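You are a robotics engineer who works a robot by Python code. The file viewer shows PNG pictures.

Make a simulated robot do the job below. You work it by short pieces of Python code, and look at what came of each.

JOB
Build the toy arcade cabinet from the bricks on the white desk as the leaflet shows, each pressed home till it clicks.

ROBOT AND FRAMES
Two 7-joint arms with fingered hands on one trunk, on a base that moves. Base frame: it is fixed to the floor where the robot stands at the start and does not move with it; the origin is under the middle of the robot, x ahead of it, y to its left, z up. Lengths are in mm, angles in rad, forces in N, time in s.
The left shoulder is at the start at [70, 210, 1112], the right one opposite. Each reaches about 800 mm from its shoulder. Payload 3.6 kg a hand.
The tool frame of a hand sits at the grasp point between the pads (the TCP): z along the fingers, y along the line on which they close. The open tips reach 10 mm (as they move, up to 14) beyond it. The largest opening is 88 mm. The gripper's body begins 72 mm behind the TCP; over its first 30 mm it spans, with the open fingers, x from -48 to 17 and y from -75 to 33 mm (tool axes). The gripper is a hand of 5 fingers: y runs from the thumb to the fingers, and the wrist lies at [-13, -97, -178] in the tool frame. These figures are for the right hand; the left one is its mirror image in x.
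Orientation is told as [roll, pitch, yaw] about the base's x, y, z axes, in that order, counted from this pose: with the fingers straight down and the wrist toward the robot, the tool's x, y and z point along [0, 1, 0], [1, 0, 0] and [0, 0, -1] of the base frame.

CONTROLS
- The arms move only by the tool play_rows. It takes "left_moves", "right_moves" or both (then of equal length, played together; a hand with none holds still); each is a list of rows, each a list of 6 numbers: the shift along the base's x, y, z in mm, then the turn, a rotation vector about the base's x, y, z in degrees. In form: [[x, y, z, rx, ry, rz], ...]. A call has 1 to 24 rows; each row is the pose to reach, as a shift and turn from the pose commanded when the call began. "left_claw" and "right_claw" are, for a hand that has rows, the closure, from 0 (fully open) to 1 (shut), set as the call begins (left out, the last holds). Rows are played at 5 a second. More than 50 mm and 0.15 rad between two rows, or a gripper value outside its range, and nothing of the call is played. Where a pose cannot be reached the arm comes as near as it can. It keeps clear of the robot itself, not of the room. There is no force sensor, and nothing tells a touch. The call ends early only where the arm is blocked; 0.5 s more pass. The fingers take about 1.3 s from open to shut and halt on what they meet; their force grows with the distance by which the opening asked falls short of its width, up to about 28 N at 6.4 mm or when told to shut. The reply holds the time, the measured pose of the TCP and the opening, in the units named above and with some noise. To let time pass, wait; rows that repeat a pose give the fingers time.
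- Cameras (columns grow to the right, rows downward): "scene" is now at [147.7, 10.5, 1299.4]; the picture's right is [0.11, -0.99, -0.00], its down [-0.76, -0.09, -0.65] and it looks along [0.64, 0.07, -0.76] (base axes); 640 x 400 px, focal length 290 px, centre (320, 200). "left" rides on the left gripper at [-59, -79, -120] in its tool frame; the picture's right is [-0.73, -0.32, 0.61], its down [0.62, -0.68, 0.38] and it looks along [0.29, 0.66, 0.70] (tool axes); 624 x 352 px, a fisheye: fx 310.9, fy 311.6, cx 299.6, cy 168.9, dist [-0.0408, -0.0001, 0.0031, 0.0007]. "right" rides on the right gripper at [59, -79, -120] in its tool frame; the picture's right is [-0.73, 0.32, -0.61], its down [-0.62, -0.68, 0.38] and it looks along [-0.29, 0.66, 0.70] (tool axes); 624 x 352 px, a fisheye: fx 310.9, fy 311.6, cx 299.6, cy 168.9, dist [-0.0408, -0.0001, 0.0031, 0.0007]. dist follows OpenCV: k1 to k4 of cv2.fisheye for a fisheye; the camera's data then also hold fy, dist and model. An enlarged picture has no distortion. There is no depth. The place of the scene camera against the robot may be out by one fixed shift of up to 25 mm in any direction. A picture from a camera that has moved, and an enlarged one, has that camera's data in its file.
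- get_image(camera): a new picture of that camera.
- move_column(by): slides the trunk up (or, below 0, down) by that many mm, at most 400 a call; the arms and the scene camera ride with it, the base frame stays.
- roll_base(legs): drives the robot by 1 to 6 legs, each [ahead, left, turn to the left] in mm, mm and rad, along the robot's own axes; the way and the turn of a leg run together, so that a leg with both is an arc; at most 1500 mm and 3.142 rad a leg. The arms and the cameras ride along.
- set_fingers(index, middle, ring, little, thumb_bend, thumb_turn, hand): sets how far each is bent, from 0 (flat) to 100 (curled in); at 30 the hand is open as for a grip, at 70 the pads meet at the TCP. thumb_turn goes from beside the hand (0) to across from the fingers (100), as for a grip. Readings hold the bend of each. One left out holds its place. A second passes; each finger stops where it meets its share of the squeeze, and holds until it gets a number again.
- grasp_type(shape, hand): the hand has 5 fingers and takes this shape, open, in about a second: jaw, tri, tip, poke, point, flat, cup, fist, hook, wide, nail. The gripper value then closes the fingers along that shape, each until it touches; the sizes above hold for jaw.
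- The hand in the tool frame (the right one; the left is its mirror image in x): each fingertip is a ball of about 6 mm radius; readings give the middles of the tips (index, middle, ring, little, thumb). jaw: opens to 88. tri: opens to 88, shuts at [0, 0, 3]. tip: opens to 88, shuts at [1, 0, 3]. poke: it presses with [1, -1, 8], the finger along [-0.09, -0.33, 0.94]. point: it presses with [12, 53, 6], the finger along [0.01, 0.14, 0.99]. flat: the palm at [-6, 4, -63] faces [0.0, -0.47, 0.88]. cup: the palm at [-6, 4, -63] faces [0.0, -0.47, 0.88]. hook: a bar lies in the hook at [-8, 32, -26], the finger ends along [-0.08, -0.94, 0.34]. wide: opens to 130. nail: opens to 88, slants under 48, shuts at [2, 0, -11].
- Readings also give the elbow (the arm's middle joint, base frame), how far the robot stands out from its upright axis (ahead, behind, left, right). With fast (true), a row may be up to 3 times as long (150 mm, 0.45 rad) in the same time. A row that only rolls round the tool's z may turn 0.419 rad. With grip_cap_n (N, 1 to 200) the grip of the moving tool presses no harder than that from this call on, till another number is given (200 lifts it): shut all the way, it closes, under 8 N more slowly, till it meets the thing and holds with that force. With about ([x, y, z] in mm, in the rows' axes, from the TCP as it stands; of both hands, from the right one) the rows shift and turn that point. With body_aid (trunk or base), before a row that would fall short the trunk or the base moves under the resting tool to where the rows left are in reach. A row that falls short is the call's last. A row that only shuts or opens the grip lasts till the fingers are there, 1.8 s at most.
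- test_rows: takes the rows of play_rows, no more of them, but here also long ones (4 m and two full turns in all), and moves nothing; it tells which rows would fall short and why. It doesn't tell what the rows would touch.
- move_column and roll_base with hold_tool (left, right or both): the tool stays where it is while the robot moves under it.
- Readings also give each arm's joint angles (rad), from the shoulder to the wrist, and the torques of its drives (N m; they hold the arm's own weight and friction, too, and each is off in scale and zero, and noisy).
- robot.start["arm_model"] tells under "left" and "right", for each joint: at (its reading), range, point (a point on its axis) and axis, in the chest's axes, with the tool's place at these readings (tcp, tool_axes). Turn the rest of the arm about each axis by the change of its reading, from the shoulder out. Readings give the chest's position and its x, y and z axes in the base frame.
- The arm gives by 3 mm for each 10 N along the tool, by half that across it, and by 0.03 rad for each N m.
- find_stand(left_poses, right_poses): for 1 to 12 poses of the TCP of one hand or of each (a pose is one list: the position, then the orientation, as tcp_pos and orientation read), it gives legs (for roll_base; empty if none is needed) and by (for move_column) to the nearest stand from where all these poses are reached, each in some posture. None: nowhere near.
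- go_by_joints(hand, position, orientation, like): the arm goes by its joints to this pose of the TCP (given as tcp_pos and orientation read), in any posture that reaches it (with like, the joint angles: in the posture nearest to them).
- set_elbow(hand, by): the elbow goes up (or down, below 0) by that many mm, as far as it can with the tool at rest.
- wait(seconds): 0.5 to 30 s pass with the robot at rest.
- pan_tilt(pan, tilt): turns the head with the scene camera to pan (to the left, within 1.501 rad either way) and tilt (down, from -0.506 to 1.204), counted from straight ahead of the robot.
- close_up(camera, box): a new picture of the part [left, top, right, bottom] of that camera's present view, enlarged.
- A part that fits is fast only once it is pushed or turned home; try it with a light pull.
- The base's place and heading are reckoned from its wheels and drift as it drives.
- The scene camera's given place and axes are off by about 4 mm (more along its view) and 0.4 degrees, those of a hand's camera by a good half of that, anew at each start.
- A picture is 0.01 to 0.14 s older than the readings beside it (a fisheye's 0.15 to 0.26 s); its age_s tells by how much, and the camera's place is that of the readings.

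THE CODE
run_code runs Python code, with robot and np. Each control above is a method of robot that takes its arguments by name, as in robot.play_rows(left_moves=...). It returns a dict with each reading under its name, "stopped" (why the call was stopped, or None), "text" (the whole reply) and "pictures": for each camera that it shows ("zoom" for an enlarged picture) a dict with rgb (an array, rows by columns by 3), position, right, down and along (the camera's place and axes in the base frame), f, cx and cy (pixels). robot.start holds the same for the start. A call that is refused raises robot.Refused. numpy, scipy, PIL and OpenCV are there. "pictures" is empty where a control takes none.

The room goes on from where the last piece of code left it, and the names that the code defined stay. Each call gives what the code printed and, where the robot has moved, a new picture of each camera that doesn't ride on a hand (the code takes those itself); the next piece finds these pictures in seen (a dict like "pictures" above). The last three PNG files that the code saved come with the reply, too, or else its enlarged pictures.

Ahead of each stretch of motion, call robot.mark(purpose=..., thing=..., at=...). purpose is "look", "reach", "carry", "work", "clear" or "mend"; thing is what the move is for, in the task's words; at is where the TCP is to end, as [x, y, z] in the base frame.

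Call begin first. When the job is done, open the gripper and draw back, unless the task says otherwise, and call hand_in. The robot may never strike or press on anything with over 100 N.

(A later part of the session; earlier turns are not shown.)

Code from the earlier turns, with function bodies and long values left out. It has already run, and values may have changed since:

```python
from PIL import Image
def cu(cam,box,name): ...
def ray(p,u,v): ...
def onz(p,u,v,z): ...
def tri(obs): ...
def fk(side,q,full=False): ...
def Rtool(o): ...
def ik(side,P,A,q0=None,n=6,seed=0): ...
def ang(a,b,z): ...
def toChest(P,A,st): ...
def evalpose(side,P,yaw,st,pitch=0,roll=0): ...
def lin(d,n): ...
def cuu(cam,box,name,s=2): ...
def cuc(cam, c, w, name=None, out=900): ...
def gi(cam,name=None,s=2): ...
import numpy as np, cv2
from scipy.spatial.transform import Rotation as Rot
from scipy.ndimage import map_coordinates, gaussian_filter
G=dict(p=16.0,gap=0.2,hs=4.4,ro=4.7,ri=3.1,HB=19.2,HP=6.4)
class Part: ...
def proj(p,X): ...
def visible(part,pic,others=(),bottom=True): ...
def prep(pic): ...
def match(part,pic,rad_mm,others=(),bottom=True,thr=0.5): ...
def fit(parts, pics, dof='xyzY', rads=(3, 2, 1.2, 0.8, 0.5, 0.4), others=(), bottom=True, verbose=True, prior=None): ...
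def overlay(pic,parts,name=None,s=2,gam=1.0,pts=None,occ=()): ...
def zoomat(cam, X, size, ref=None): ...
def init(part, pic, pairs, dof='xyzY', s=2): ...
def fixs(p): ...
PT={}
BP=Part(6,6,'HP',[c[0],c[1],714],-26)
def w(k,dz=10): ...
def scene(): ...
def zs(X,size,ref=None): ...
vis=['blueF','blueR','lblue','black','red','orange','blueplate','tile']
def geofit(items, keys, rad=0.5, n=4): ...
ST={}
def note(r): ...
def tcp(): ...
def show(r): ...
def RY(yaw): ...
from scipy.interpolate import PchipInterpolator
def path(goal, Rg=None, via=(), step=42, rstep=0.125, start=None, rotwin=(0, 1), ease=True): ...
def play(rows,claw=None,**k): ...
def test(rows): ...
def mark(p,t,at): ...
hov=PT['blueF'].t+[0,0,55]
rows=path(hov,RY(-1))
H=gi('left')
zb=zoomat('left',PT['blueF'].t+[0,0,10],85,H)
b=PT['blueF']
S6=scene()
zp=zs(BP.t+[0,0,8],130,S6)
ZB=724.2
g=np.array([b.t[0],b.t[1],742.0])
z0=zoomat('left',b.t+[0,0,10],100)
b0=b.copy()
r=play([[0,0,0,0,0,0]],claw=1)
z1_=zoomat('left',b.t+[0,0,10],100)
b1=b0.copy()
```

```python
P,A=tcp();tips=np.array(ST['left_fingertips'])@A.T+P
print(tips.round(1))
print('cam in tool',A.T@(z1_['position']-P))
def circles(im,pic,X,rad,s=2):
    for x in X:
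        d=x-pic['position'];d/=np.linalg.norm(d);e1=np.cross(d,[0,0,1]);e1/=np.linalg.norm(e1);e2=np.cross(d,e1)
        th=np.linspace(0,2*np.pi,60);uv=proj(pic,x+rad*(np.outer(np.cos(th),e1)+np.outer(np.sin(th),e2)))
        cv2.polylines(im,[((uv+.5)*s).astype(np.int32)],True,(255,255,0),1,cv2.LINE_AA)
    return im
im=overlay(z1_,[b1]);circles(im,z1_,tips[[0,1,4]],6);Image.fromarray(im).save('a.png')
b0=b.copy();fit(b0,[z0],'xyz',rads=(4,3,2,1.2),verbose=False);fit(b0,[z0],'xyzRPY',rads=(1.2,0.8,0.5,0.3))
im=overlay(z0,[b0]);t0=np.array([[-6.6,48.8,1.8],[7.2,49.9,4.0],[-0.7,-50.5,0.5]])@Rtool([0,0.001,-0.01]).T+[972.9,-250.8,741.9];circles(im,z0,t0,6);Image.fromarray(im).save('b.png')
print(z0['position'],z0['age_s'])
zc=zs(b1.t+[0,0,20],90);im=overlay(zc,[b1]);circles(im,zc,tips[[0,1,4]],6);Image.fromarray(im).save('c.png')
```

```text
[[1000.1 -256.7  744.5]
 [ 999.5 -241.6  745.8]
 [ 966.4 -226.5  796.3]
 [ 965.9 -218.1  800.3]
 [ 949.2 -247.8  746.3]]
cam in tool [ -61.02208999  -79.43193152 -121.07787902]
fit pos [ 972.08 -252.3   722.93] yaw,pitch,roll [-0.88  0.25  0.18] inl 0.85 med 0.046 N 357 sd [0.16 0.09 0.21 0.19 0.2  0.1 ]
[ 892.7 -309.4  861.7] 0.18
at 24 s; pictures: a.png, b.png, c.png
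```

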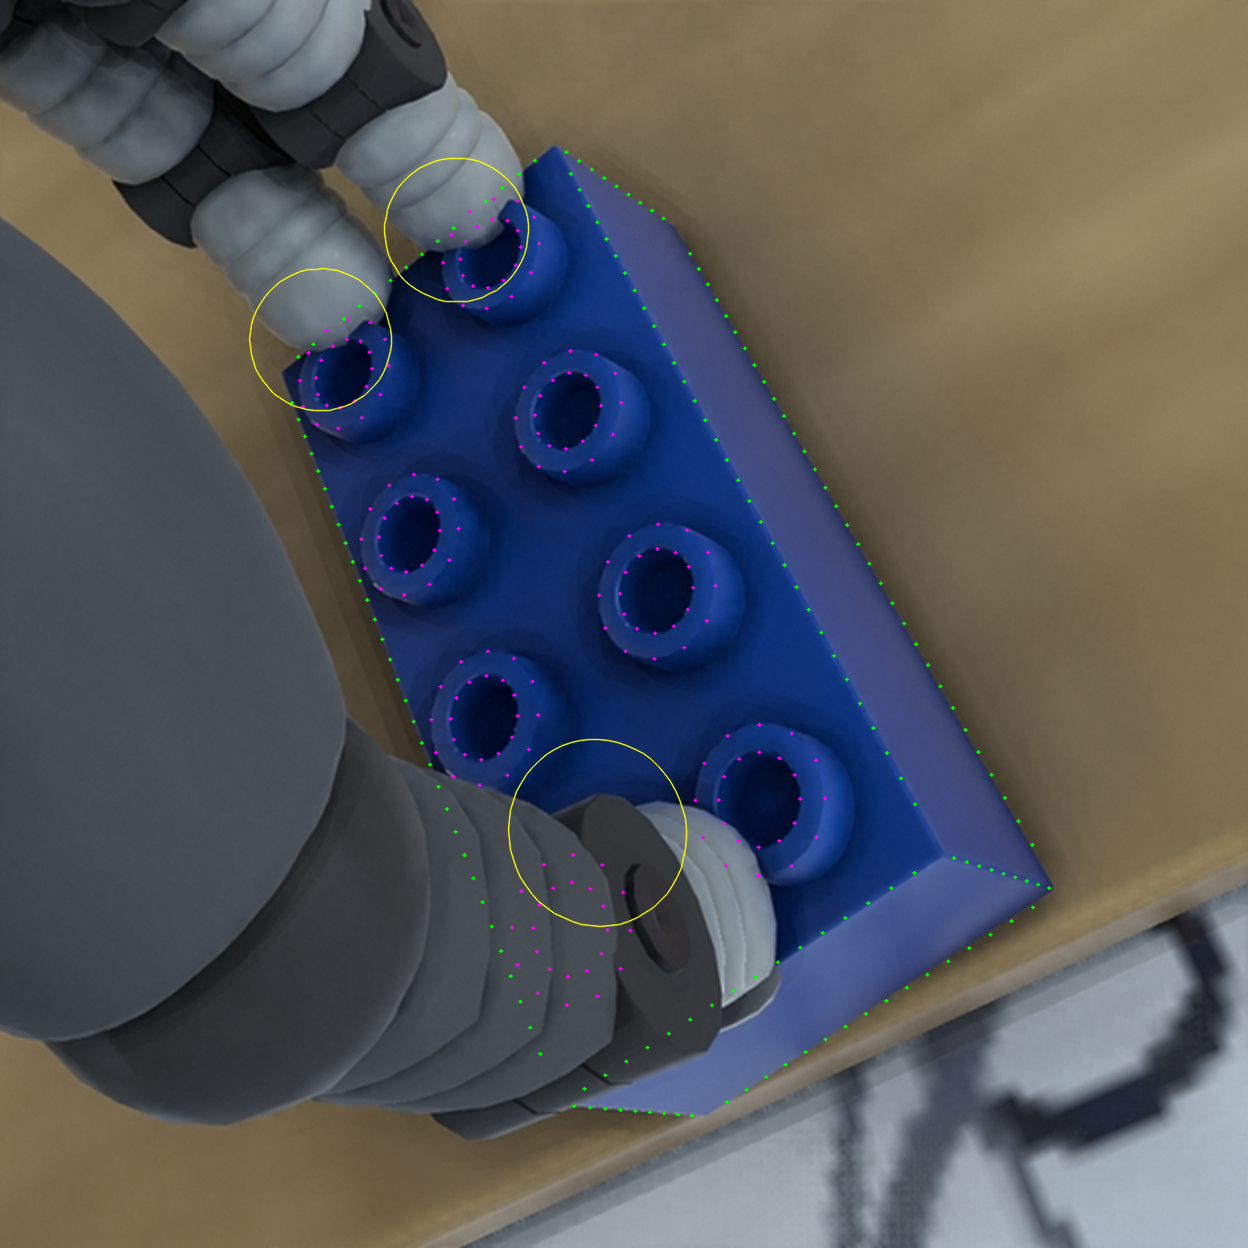

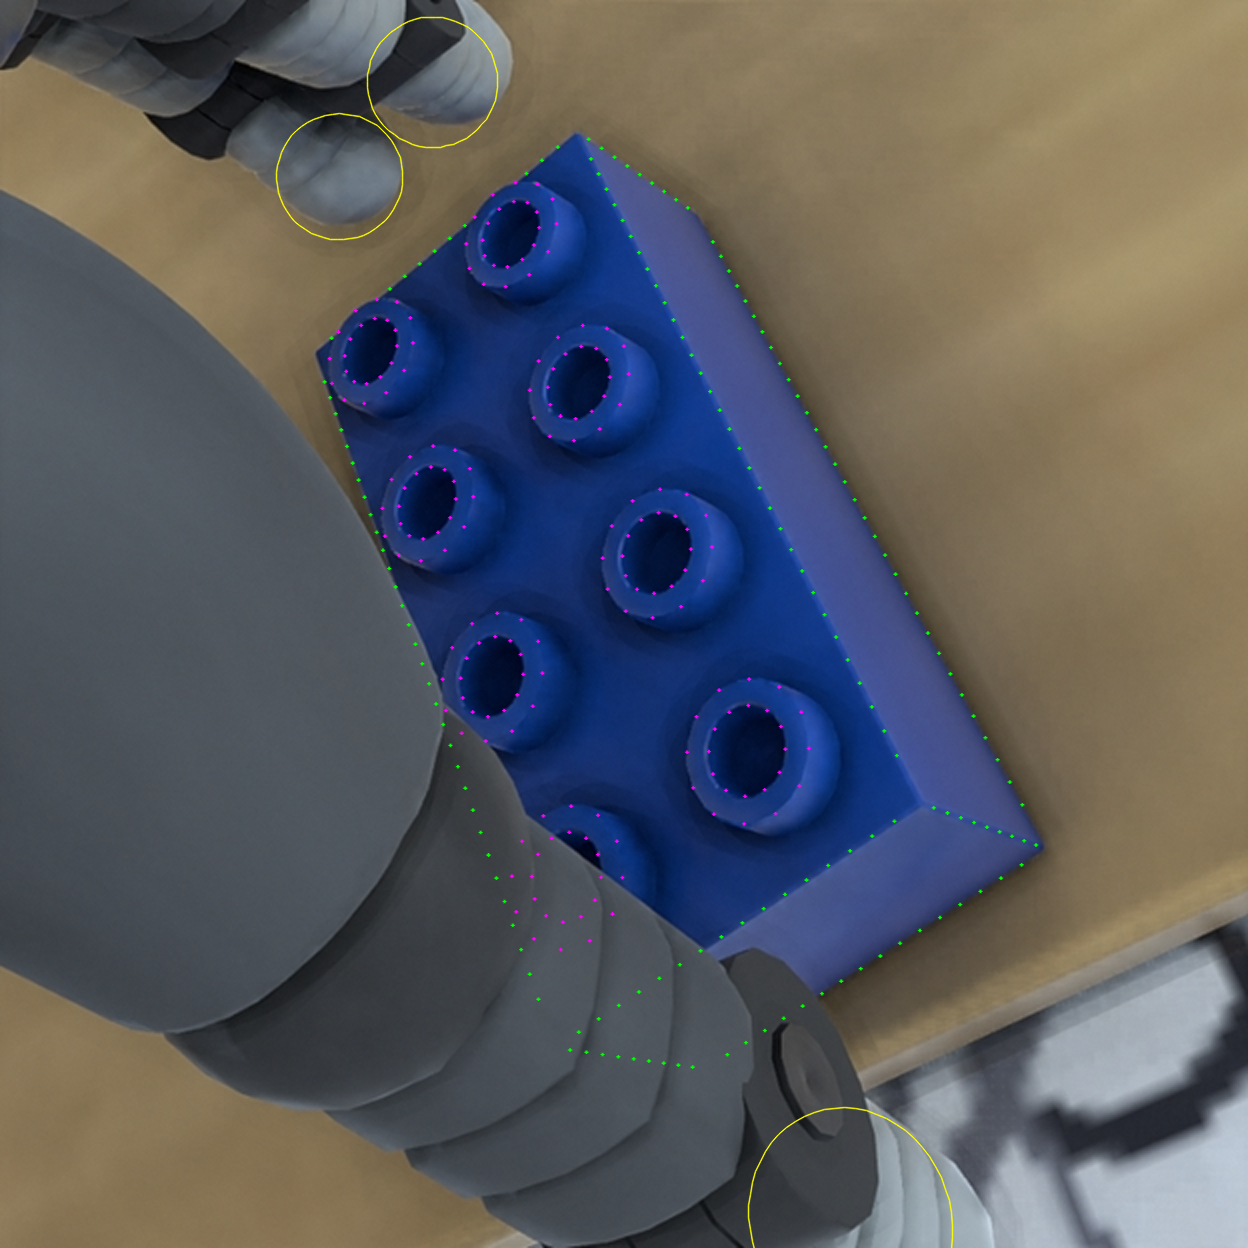

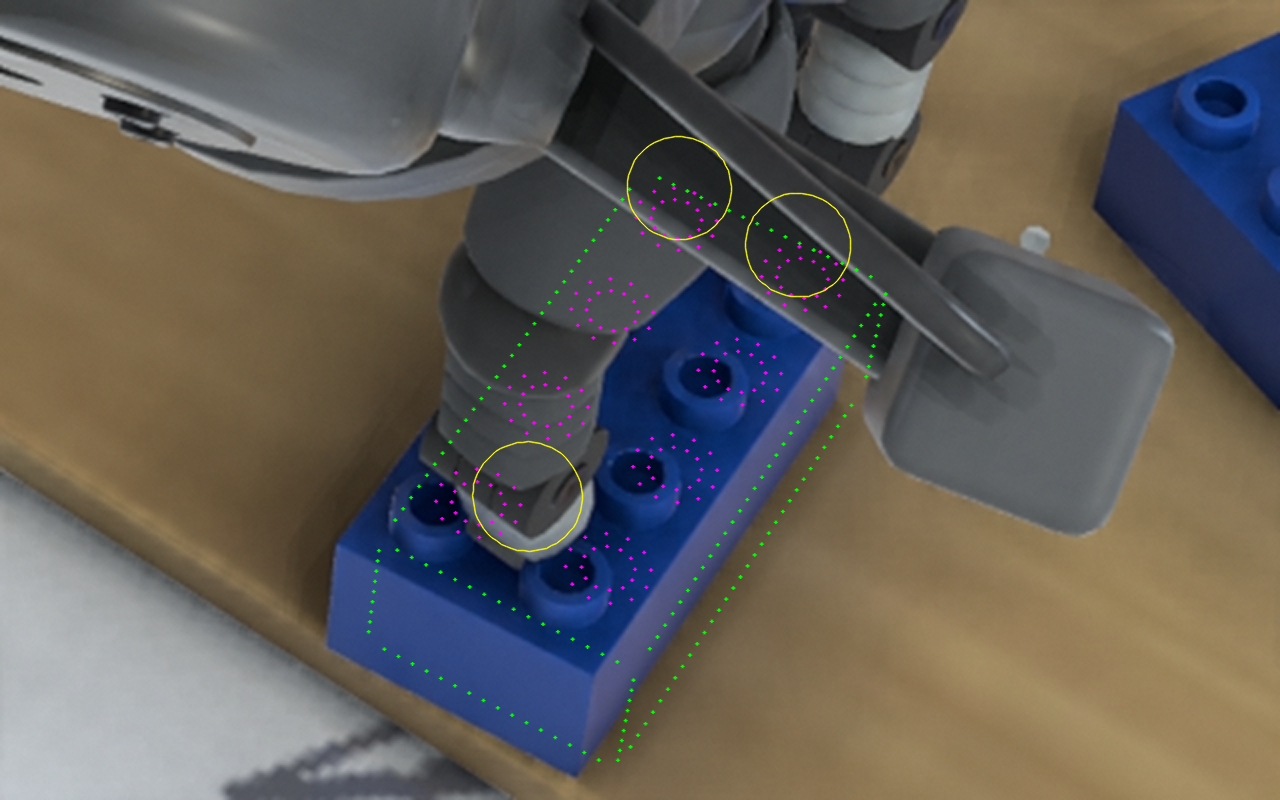

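```python
z2_=zoomat('left',b.t+[0,0,10],100);b2=b1.copy();fit(b2,[z2_],'xyz',rads=(4,3,2,1.2),verbose=False);fit(b2,[z2_],'xyzRPY',rads=(1.2,0.8,0.5,0.3))
print(z2_['position'],z2_['age_s'],z1_['position'])
im=overlay(z2_,[b2]);circles(im,z2_,tips[[0,1,4]],6);Image.fromarray(im).save('a.png')
```

```text
fit pos [ 968.21 -252.16  726.04] yaw,pitch,roll [-0.28 -1.19  0.57] inl 0.83 med 0.056 N 361 sd [0.11 0.08 0.17 0.2  0.18 0.1 ]
[ 892.3 -308.8  868.5] 0.166 [ 892.3 -308.8  868.5]
at 24 s; pictures: a.png
```

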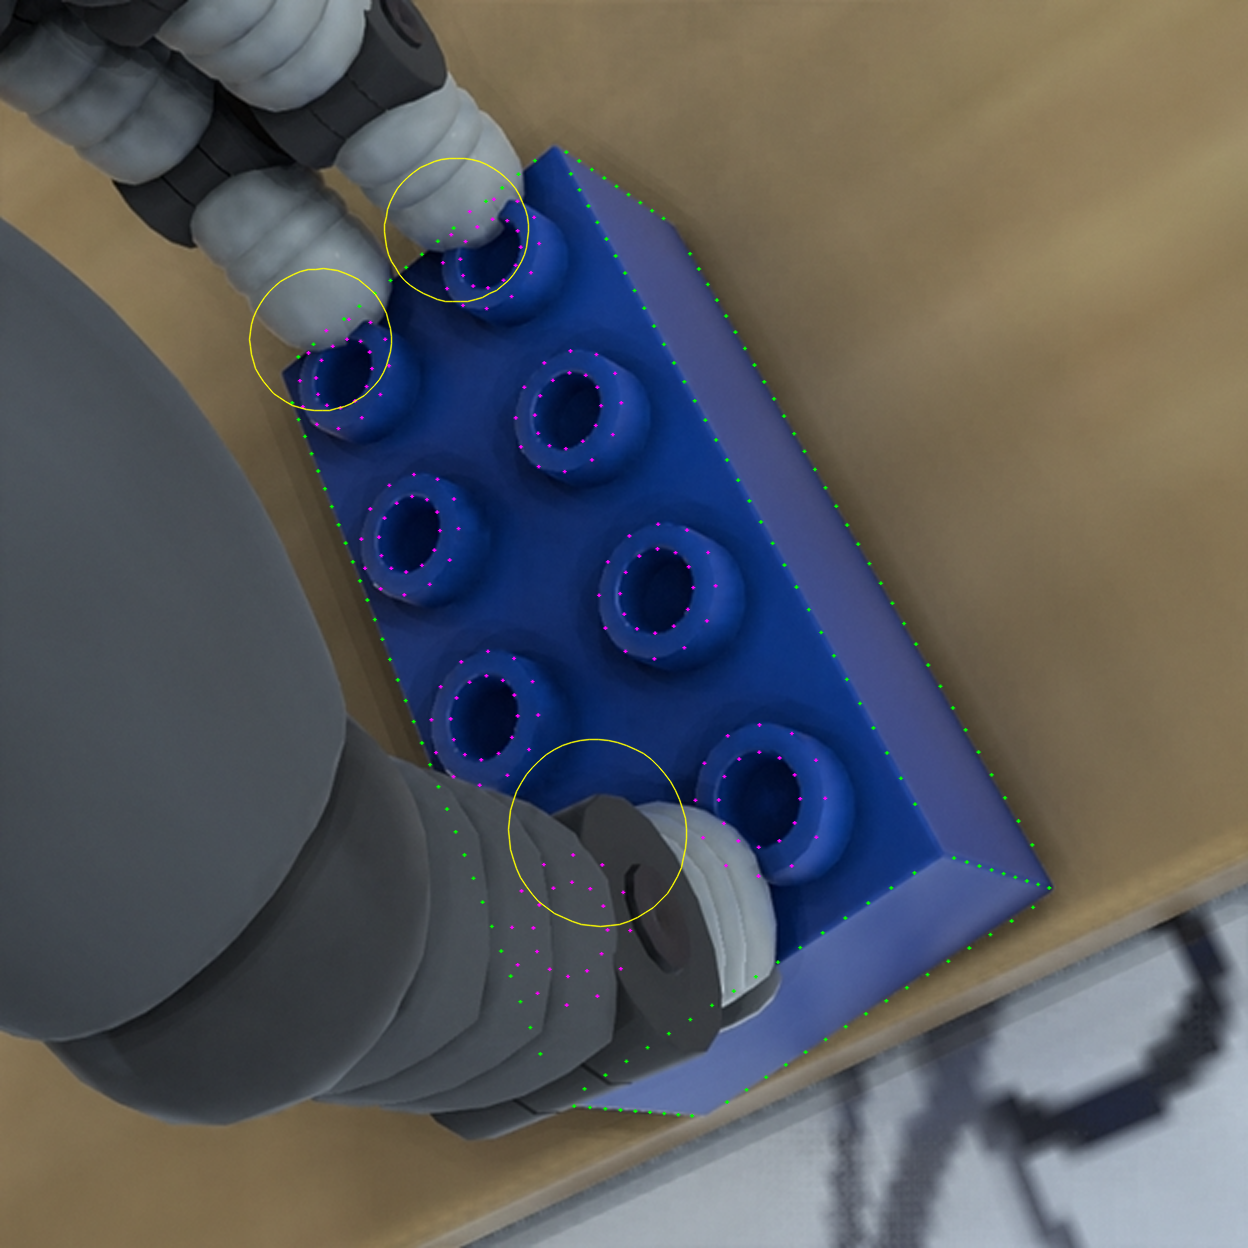

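```python
mark('mend','first blue brick',[972,-251,742])
r=play([[0,0,0,0,0,0]],claw=0)
def settle():
    r=note(robot.wait(seconds=0.5));return r
r=settle();show(r)
P,A=tcp();tips=np.array(ST['left_fingertips'])@A.T+P
H=gi('left');print('cam in tool',A.T@(H['position']-P),A.T@H['along'],A.T@H['right'])
z3=zoomat('left',b.t+[0,0,10],100,H);b3=b2.copy();b3.t[2]=723.5;fit(b3,[z3],'xyzY',rads=(5,4,3,2,1.2),verbose=False);fit(b3,[z3],'xyzRPY',rads=(1.2,0.8,0.5,0.3))
overlay(z3,[b3],'a.png')
zf=zoomat('left',tips[:2].mean(0),36,H);im=overlay(zf,[]);circles(im,zf,tips[[0,1]],6);Image.fromarray(im).save('b.png')
zth=zoomat('left',tips[4],30,H);im=overlay(zth,[]);circles(im,zth,tips[[4]],6);Image.fromarray(im).save('c.png')
```

```text
stop None tcp [972.2, -250.0, 741.1] [-0.001, 0.001, -0.01] w 86.7 elbow [778.0, 40.4, 957.8] chest z 993.2
  q [1.131, 1.346, -1.396, 2.403, 0.672, -1.344, 1.436] tau [7.88, 3.05, 6.3, 0.43, -0.55, 0.17, 0.04]
  tips [[-7.6, 48.5, 2.3], [6.2, 49.7, 2.5], [20.1, -5.5, -46.9], [31.6, -7.4, -51.9], [0.5, -53.7, 0.5]]
stop None tcp [972.4, -250.0, 741.1] [-0.001, 0.001, -0.01] w 85.9 elbow [778.0, 40.4, 957.8] chest z 993.3
  q [1.131, 1.346, -1.396, 2.403, 0.672, -1.344, 1.436] tau [8.21, 3.54, 6.73, 0.22, -0.41, 0.19, 0.03]
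  tips [[-7.6, 48.5, 2.3], [6.2, 49.7, 2.5], [20.1, -5.5, -46.9], [31.6, -7.4, -51.9], [-0.3, -50.9, 1.3]]
cam in tool [ -60.80288362  -78.01804605 -120.86129999] [0.29167577 0.65731864 0.6949517 ] [-0.72485435 -0.32205366  0.60884752]
fit pos [ 972.81 -247.21  710.56] yaw,pitch,roll [ 3.88 -3.21 -1.94] inl 0.30 med 0.131 N 363 sd [0.41 0.41 0.69 0.78 0.73 0.3 ]
at 26 s; pictures: scene, a.png, b.png, c.png
```

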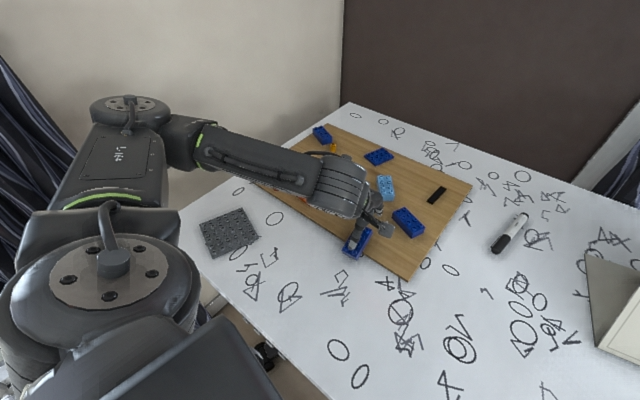

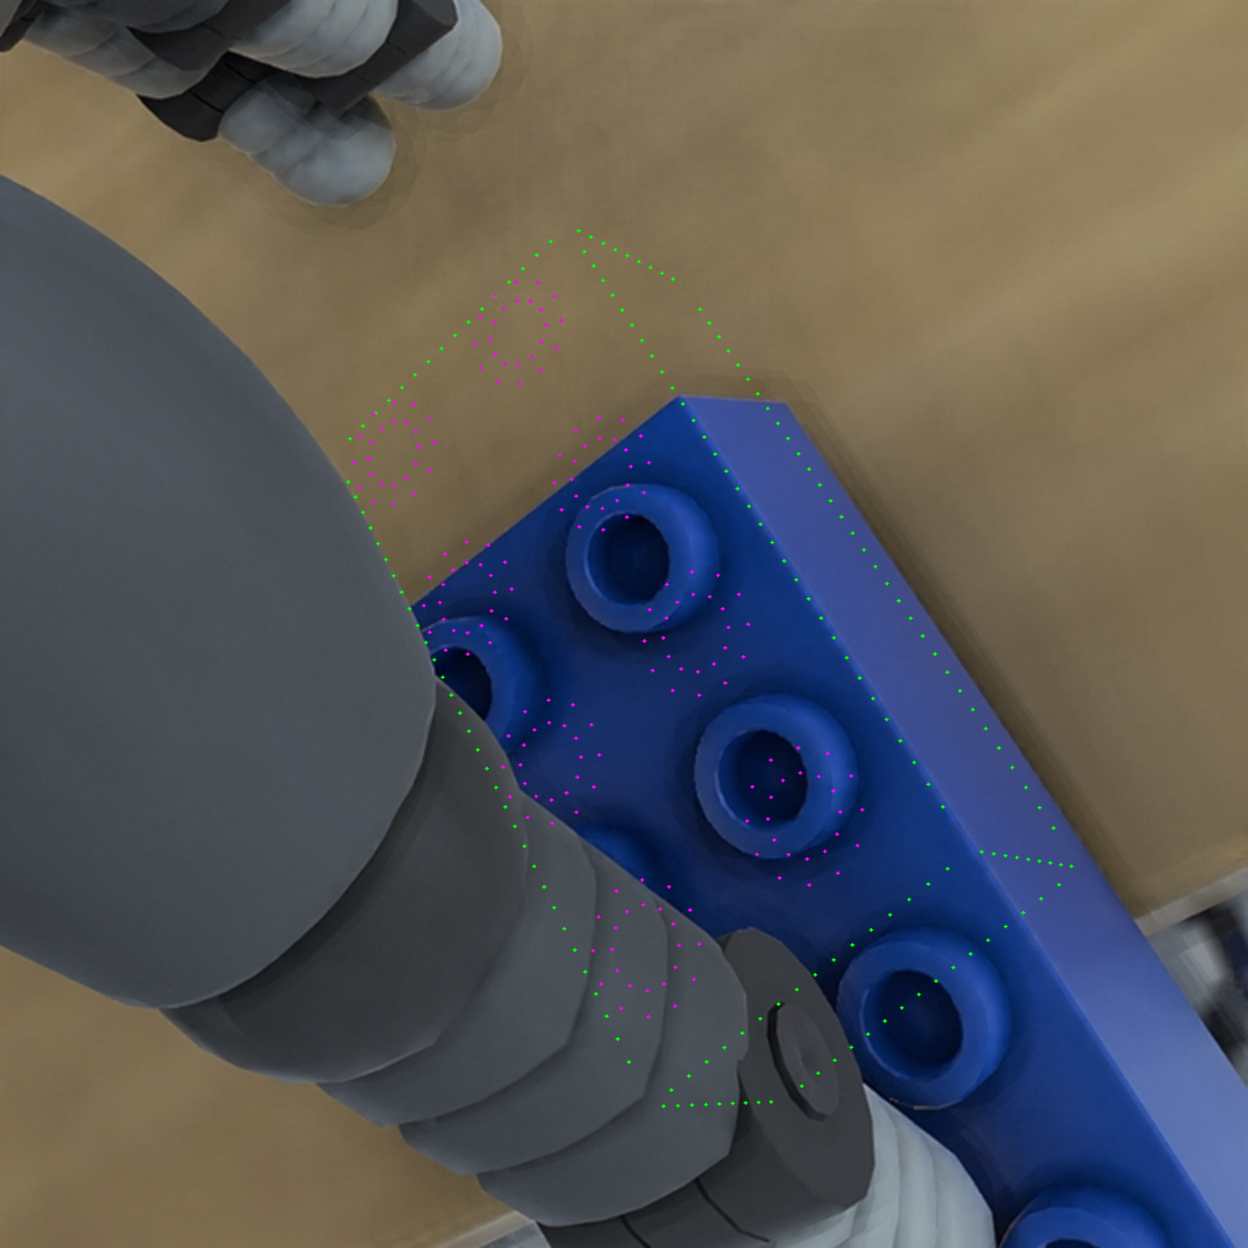

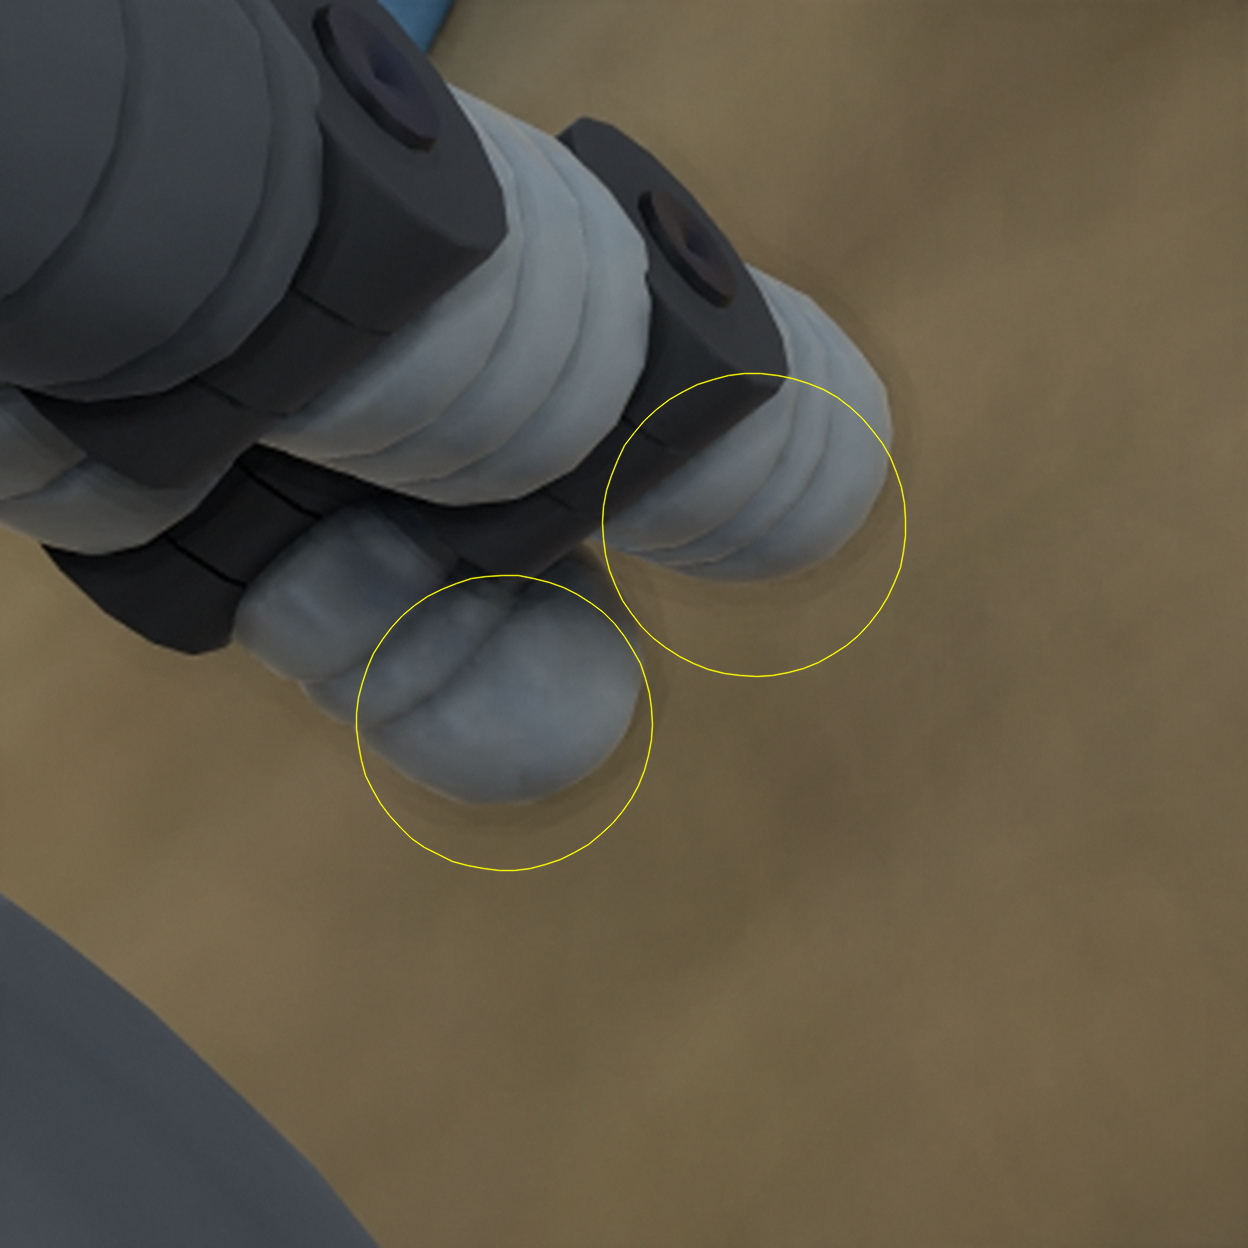

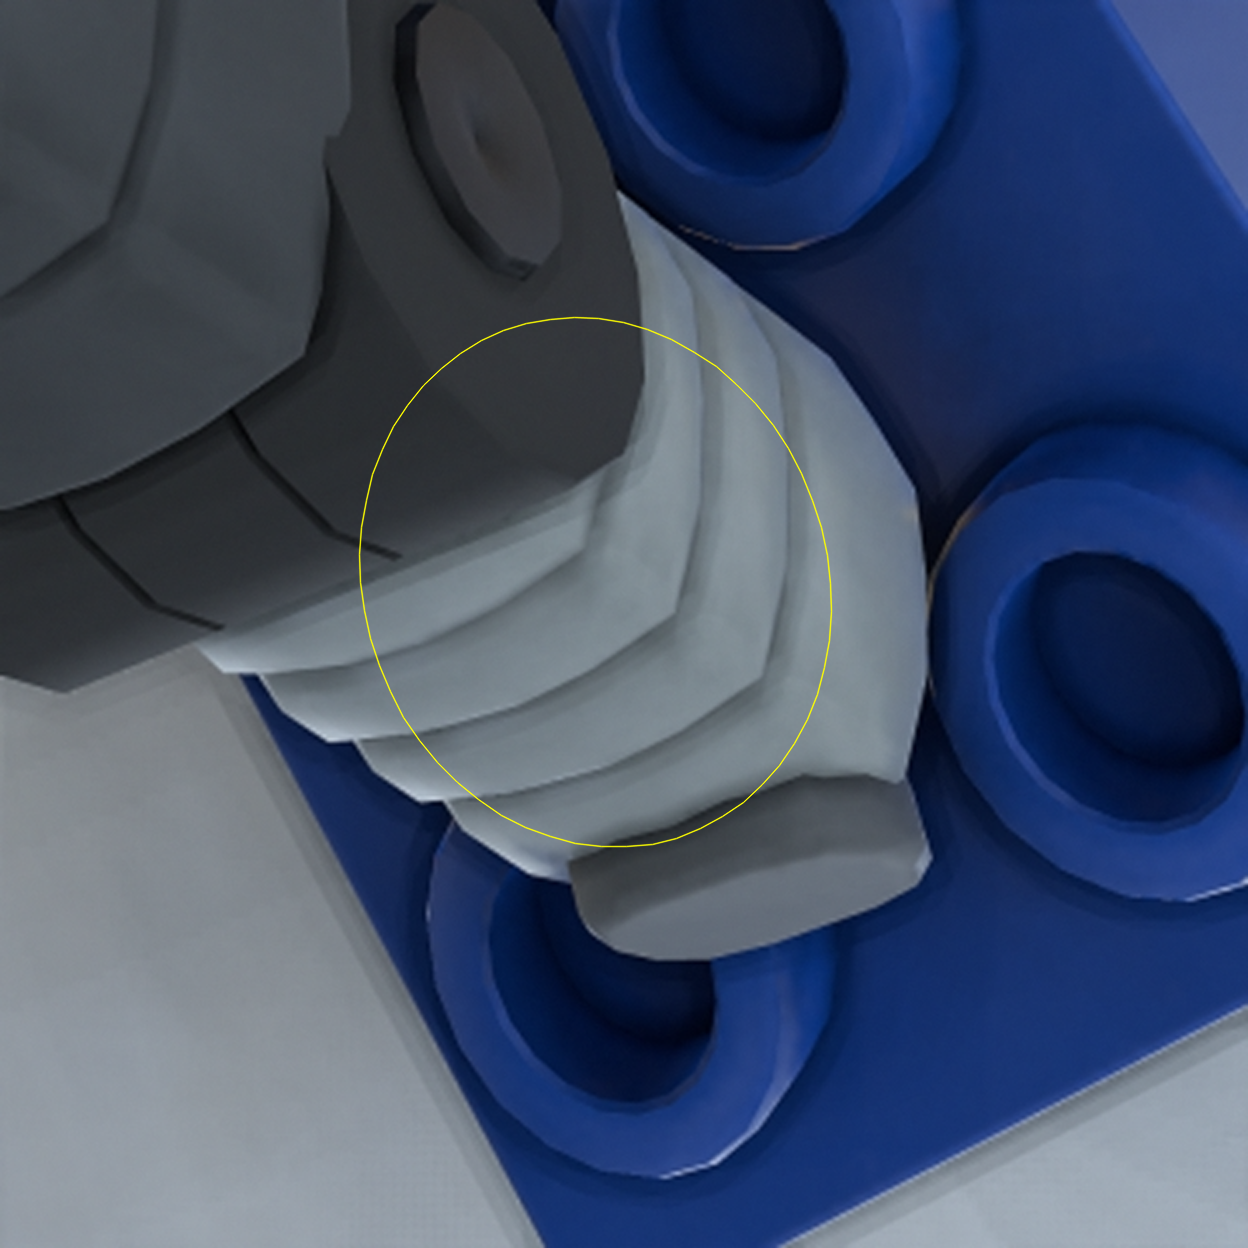

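```python
mark('mend','first blue brick',[958,-251,780])
r=play([[0,0,8,0,0,0],[0,0,20,0,0,0],[-8,0,33,0,0,0],[-16,0,38,0,0,0]])
r=settle()
H=gi('left','b.png');P,A=tcp();print('cam in tool',A.T@(H['position']-P))
z3=zoomat('left',[945,-252,732],110,H);b3=b.copy();b3.t[0]=945;overlay(z3,[b3],'a.png')
zc=zs([945,-252,732],110);overlay(zc,[],'c.png')
```

```text
stop None tcp [957.1, -249.4, 778.9] [-0.001, -0.001, -0.01] w 85.8 elbow [776.0, 46.8, 972.4] chest z 991.1
  q [1.311, 1.389, -1.44, 2.489, 0.801, -1.415, 1.429] tau [7.73, 2.47, 6.44, 0.01, -0.36, 0.19, 0.05]
  tips [[-7.6, 48.5, 2.3], [6.2, 49.7, 2.5], [20.1, -5.5, -46.9], [31.6, -7.4, -51.9], [-0.2, -51.1, 0.3]]
cam in tool [ -59.90632871  -78.32743074 -121.26188756]
at 27 s; pictures: scene, b.png, a.png, c.png
```

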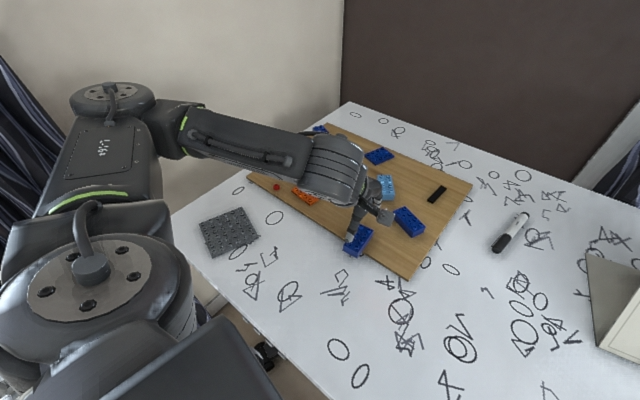

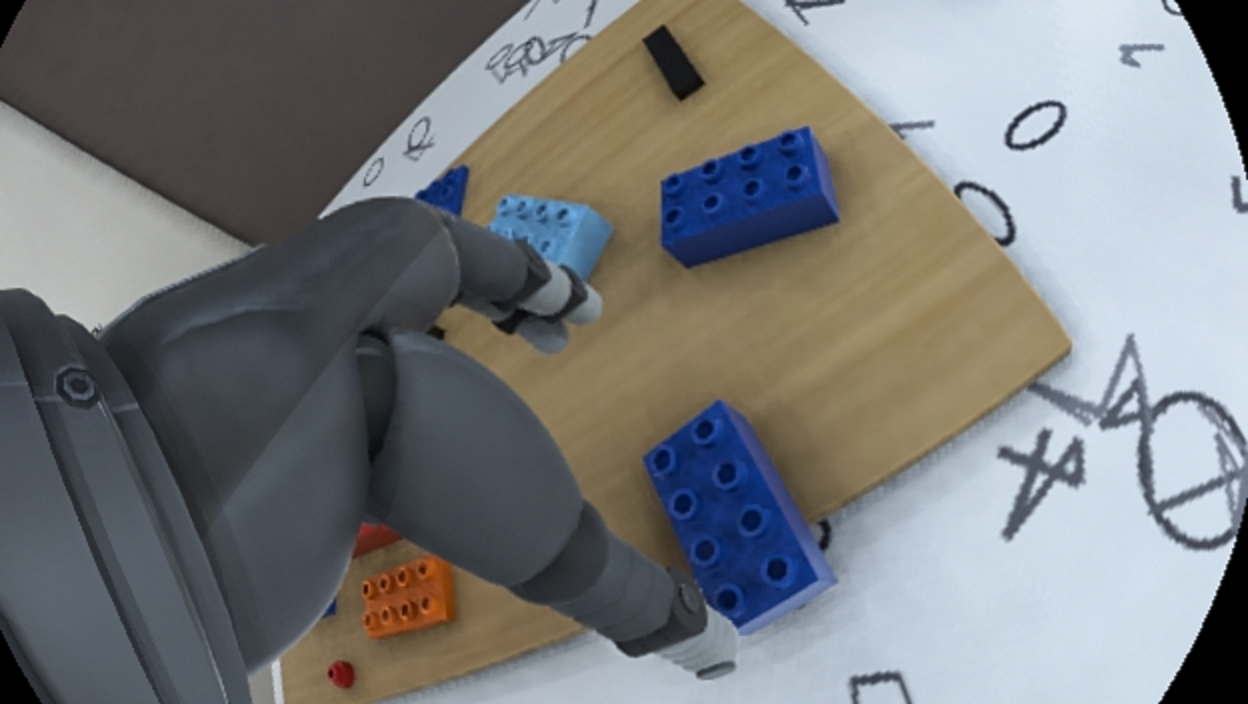

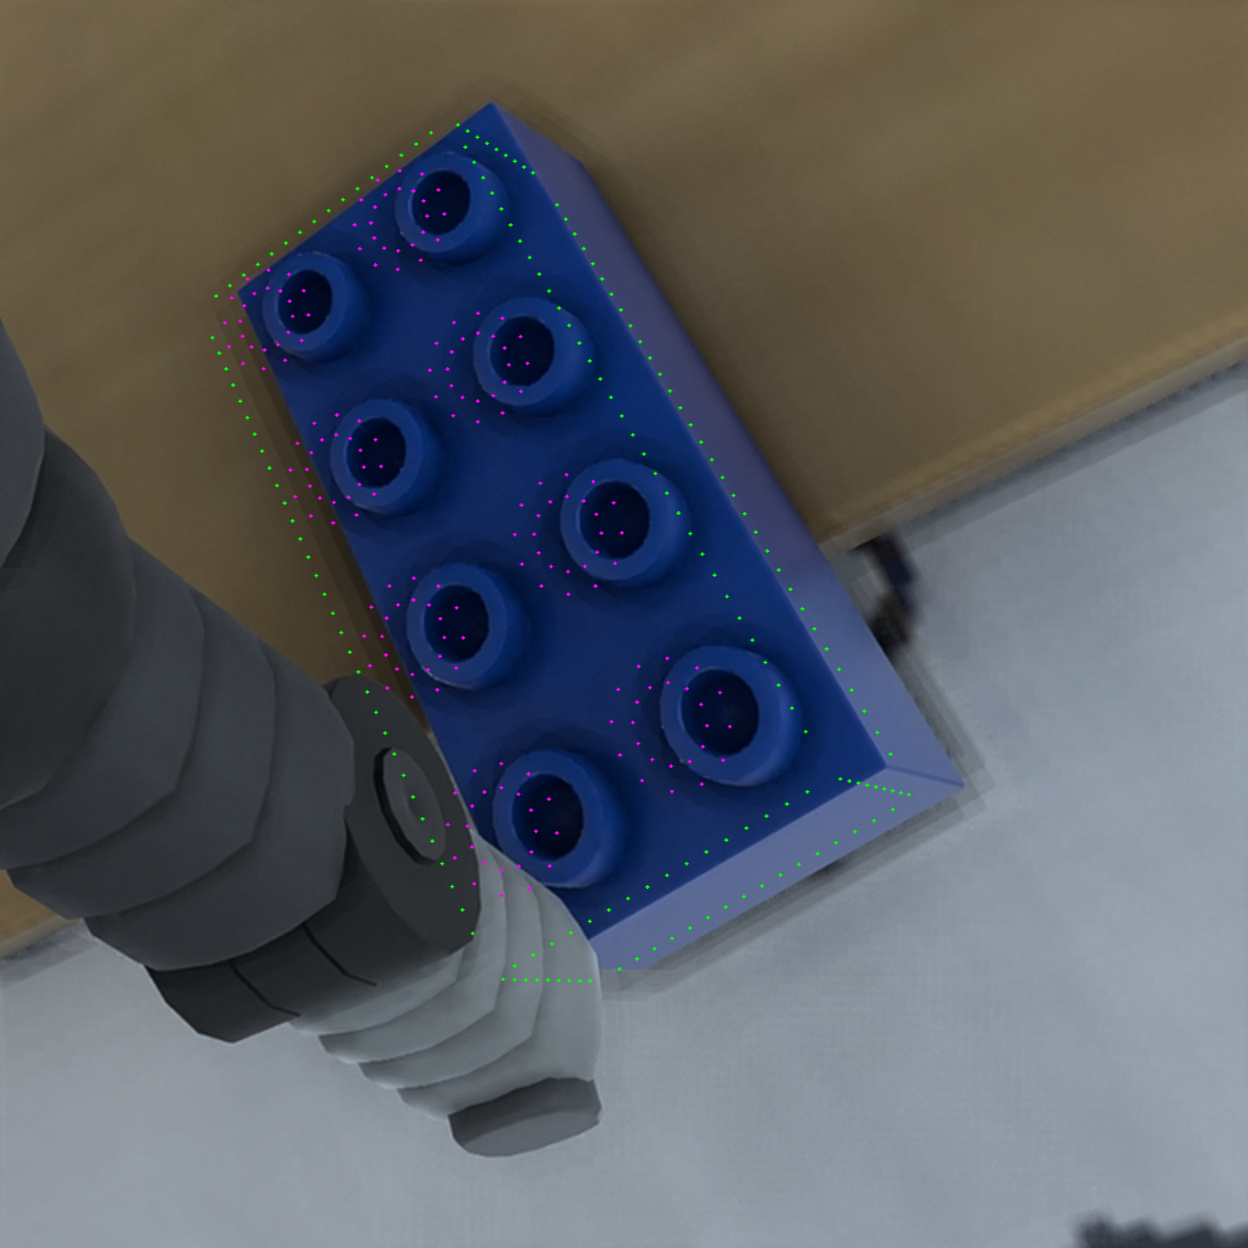

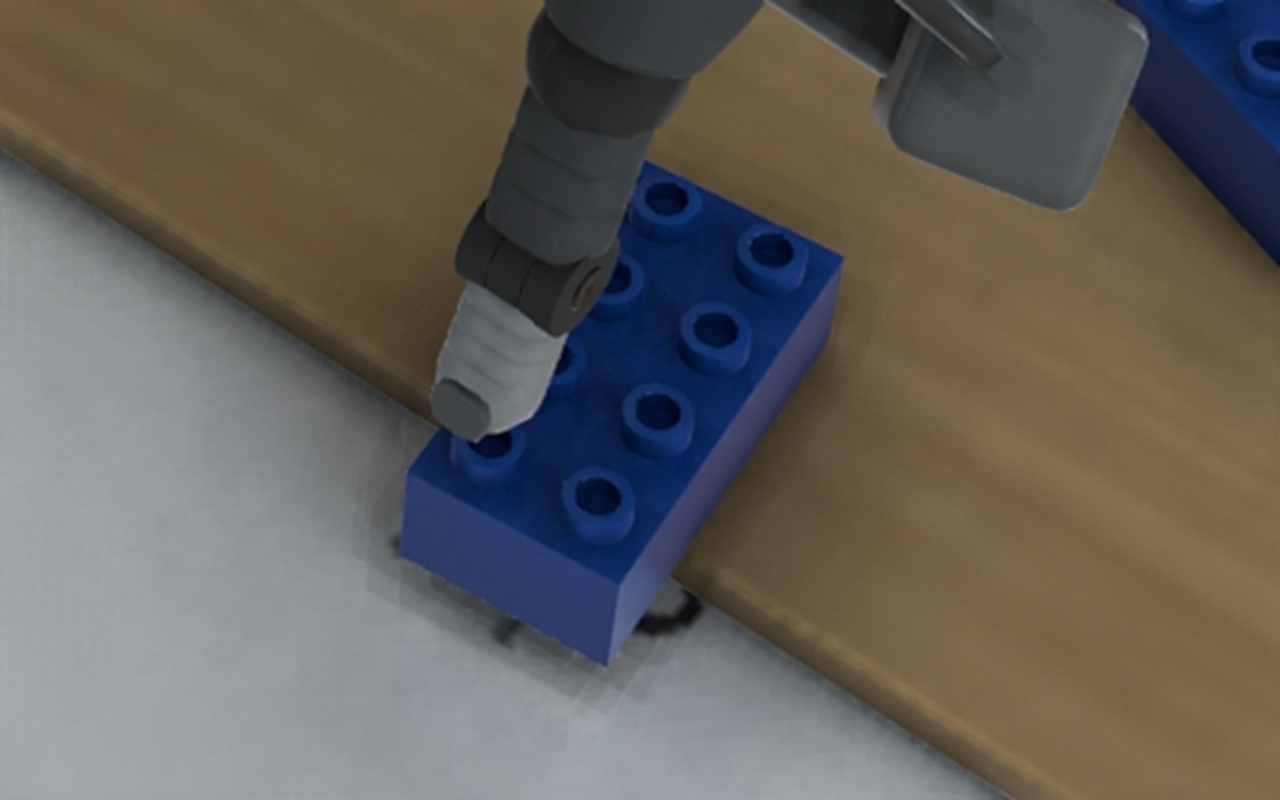

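```python
def coarse(parts,pic,rng=8,step=1.0,yaws=(0,),others=(),zs_=(0,)):
    if isinstance(parts,Part): parts=[parts]
    g=prep(pic);sc=np.linalg.norm(proj(pic,[parts[0].t+np.array(pic['right'])])-proj(pic,[parts[0].t]))
    sg=max(0.5,0.35*step*sc);gx=[gaussian_filter(c,sg,order=(0,1)) for c in g];gy=[gaussian_filter(c,sg,order=(1,0)) for c in g]
    X=[];T=[]
    for pt in parts:
        P,t,K,_=visible(pt,pic,list(parts)+list(others));X.append(P@pt.R.T+pt.t);T.append(t@pt.R.T)
    X=np.concatenate(X);T=np.concatenate(T);c=parts[0].t.copy();best=(-1,);h,w=g[0].shape
    if len(X)>500: ii=np.random.RandomState(0).choice(len(X),500,replace=False);X=X[ii];T=T[ii]
    for yw in yaws:
        R=Rot.from_euler('z',yw,degrees=True).as_matrix();X1=(X-c)@R.T+c
        tt=proj(pic,X1+0.1*T@R.T)-proj(pic,X1);tt/=np.linalg.norm(tt,axis=1)[:,None]+1e-12;n=np.stack([-tt[:,1],tt[:,0]],1)
        for dz in zs_:
          for dx in np.arange(-rng,rng+.01,step):
            for dy in np.arange(-rng,rng+.01,step):
                uv=proj(pic,X1+[dx,dy,dz]).round().astype(int);u=np.clip(uv[:,0],0,w-1);v=np.clip(uv[:,1],0,h-1)
                m=np.sqrt(sum((gx[k][v,u]*n[:,0]+gy[k][v,u]*n[:,1])**2 for k in range(3)));s=np.sqrt(m).mean()
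                if s>best[0]: best=(s,dx,dy,dz,R)
    _,dx,dy,dz,R=best
    for pt in parts: pt.t=R@(pt.t-c)+c+[dx,dy,dz];pt.R=R@pt.R
def locate(parts,pic,rng=7,dof='xyzRPY',others=(),yaws=(-4,-2,0,2,4),zs_=(0,),prior=None,bottom=True):
    coarse(parts,pic,rng,1.0,yaws,others,zs_)
    fit(parts,[pic],''.join(c for c in dof if c not in 'RP'),rads=(2,1.2),others=others,verbose=False,prior=[5,5,3,1,1,3],bottom=bottom)
    return fit(parts,[pic],dof,rads=(1.0,0.7,0.5,0.3),others=others,prior=prior,bottom=bottom)
locate(b3,z3);PT['blueF']=b=b3
bs=b3.copy();locate(bs,zc,dof='xyzY')
print(tri([(z3,205,400),(zc,294,145)]),tri([(z3,262,558),(zc,231,203)]),tcp()[0])
g=np.array([b.t[0],b.t[1]+1,735.0]);rows=path(g,RY(b.ypr[0]),step=22);test(rows)
```

```text
fit pos [ 943.82 -254.82  724.13] yaw,pitch,roll [-1.12  0.16  0.06] inl 0.94 med 0.037 N 363 sd [0.11 0.08 0.21 0.19 0.2  0.09]
fit pos [ 935.74 -253.    733.09] yaw,pitch,roll [-0.96  0.16  0.06] inl 0.81 med 0.076 N 363 sd [0.44 0.16 0.62 0.09]
(array([ 913.26727197, -255.72500277,  791.5162413 ]), [1.5187643627231255, 1.5187643627231076]) (array([ 899.59489372, -247.01399017,  776.83502116]), [1.6601283606351065, 1.6601283606351818]) [ 957.1 -249.4  778.9]
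every row is in reach
left fingertips at the last pose, as now bent (base frame): [[993.0, -262.0, 734.0], [994.0, -248.0, 733.0], [939.0, -233.0, 782.0], [938.0, -223.0, 787.0], [893.0, -254.0, 734.0]]
at 27 s; pictures: scene
```

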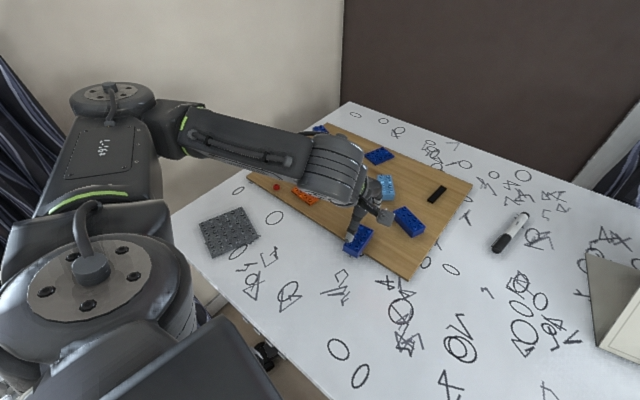

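```python
mark('mend','first blue brick',g)
r=play(path(g,RY(b.ypr[0]),via=[[g[0]+2,g[1],760]],step=20))
r=play([[0]*6],claw=1,grip_cap_n=16)
r=settle();show(r)
H=gi('left');z4=zoomat('left',b.t+[0,0,10],100,H);b4=b.copy();locate(b4,z4)
P,A=tcp();tips=np.array(ST['left_fingertips'])@A.T+P
im=overlay(z4,[b4]);circles(im,z4,tips[[0,1,4]],6);Image.fromarray(im).save('a.png')
zc=zs(b.t+[0,0,15],100);overlay(zc,[],'b.png')
print('in tool',A.T@(b4.t-P))
```

```text
stop None tcp [944.1, -254.6, 734.8] [-0.002, -0.001, -0.019] w 85.8 elbow [775.4, 40.4, 961.9] chest z 991.2
  q [1.192, 1.363, -1.513, 2.496, 0.62, -1.374, 1.517] tau [7.25, 3.07, 6.12, 1.11, -0.48, 0.28, 0.06]
  tips [[-7.6, 48.5, 2.3], [6.2, 49.7, 2.5], [20.1, -5.5, -46.9], [31.6, -7.4, -51.9], [-0.2, -51.1, 0.3]]
stop None tcp [944.1, -254.5, 734.9] [-0.002, -0.001, -0.019] w 59.1 elbow [775.4, 40.4, 961.9] chest z 991.2
  q [1.192, 1.363, -1.513, 2.498, 0.62, -1.374, 1.517] tau [7.96, 2.65, 6.38, 1.07, -0.49, 0.14, 0.01]
  tips [[-6.7, 34.5, 2.8], [7.4, 33.5, 2.7], [20.9, -4.9, -48.4], [30.3, -7.5, -52.6], [0.0, -36.8, 2.8]]
stop None tcp [944.1, -254.4, 734.8] [-0.002, -0.001, -0.019] w 58.3 elbow [775.4, 40.4, 961.9] chest z 991.2
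  q [1.192, 1.363, -1.513, 2.498, 0.62, -1.374, 1.517] tau [7.46, 2.93, 6.81, 0.66, -0.43, 0.13, 0.06]
  tips [[-7.1, 33.3, 2.6], [7.4, 33.5, 2.7], [21.3, -5.7, -50.7], [30.1, -6.3, -56.3], [0.0, -36.8, 2.8]]
fit pos [ 939.9  -252.61  724.26] yaw,pitch,roll [-3.34 -0.71  0.95] inl 0.73 med 0.041 N 359 sd [0.2  0.12 0.26 0.21 0.22 0.13]
in tool [ 1.72882642 -4.24865626 10.52876502]
at 31 s; pictures: scene, a.png, b.png
```

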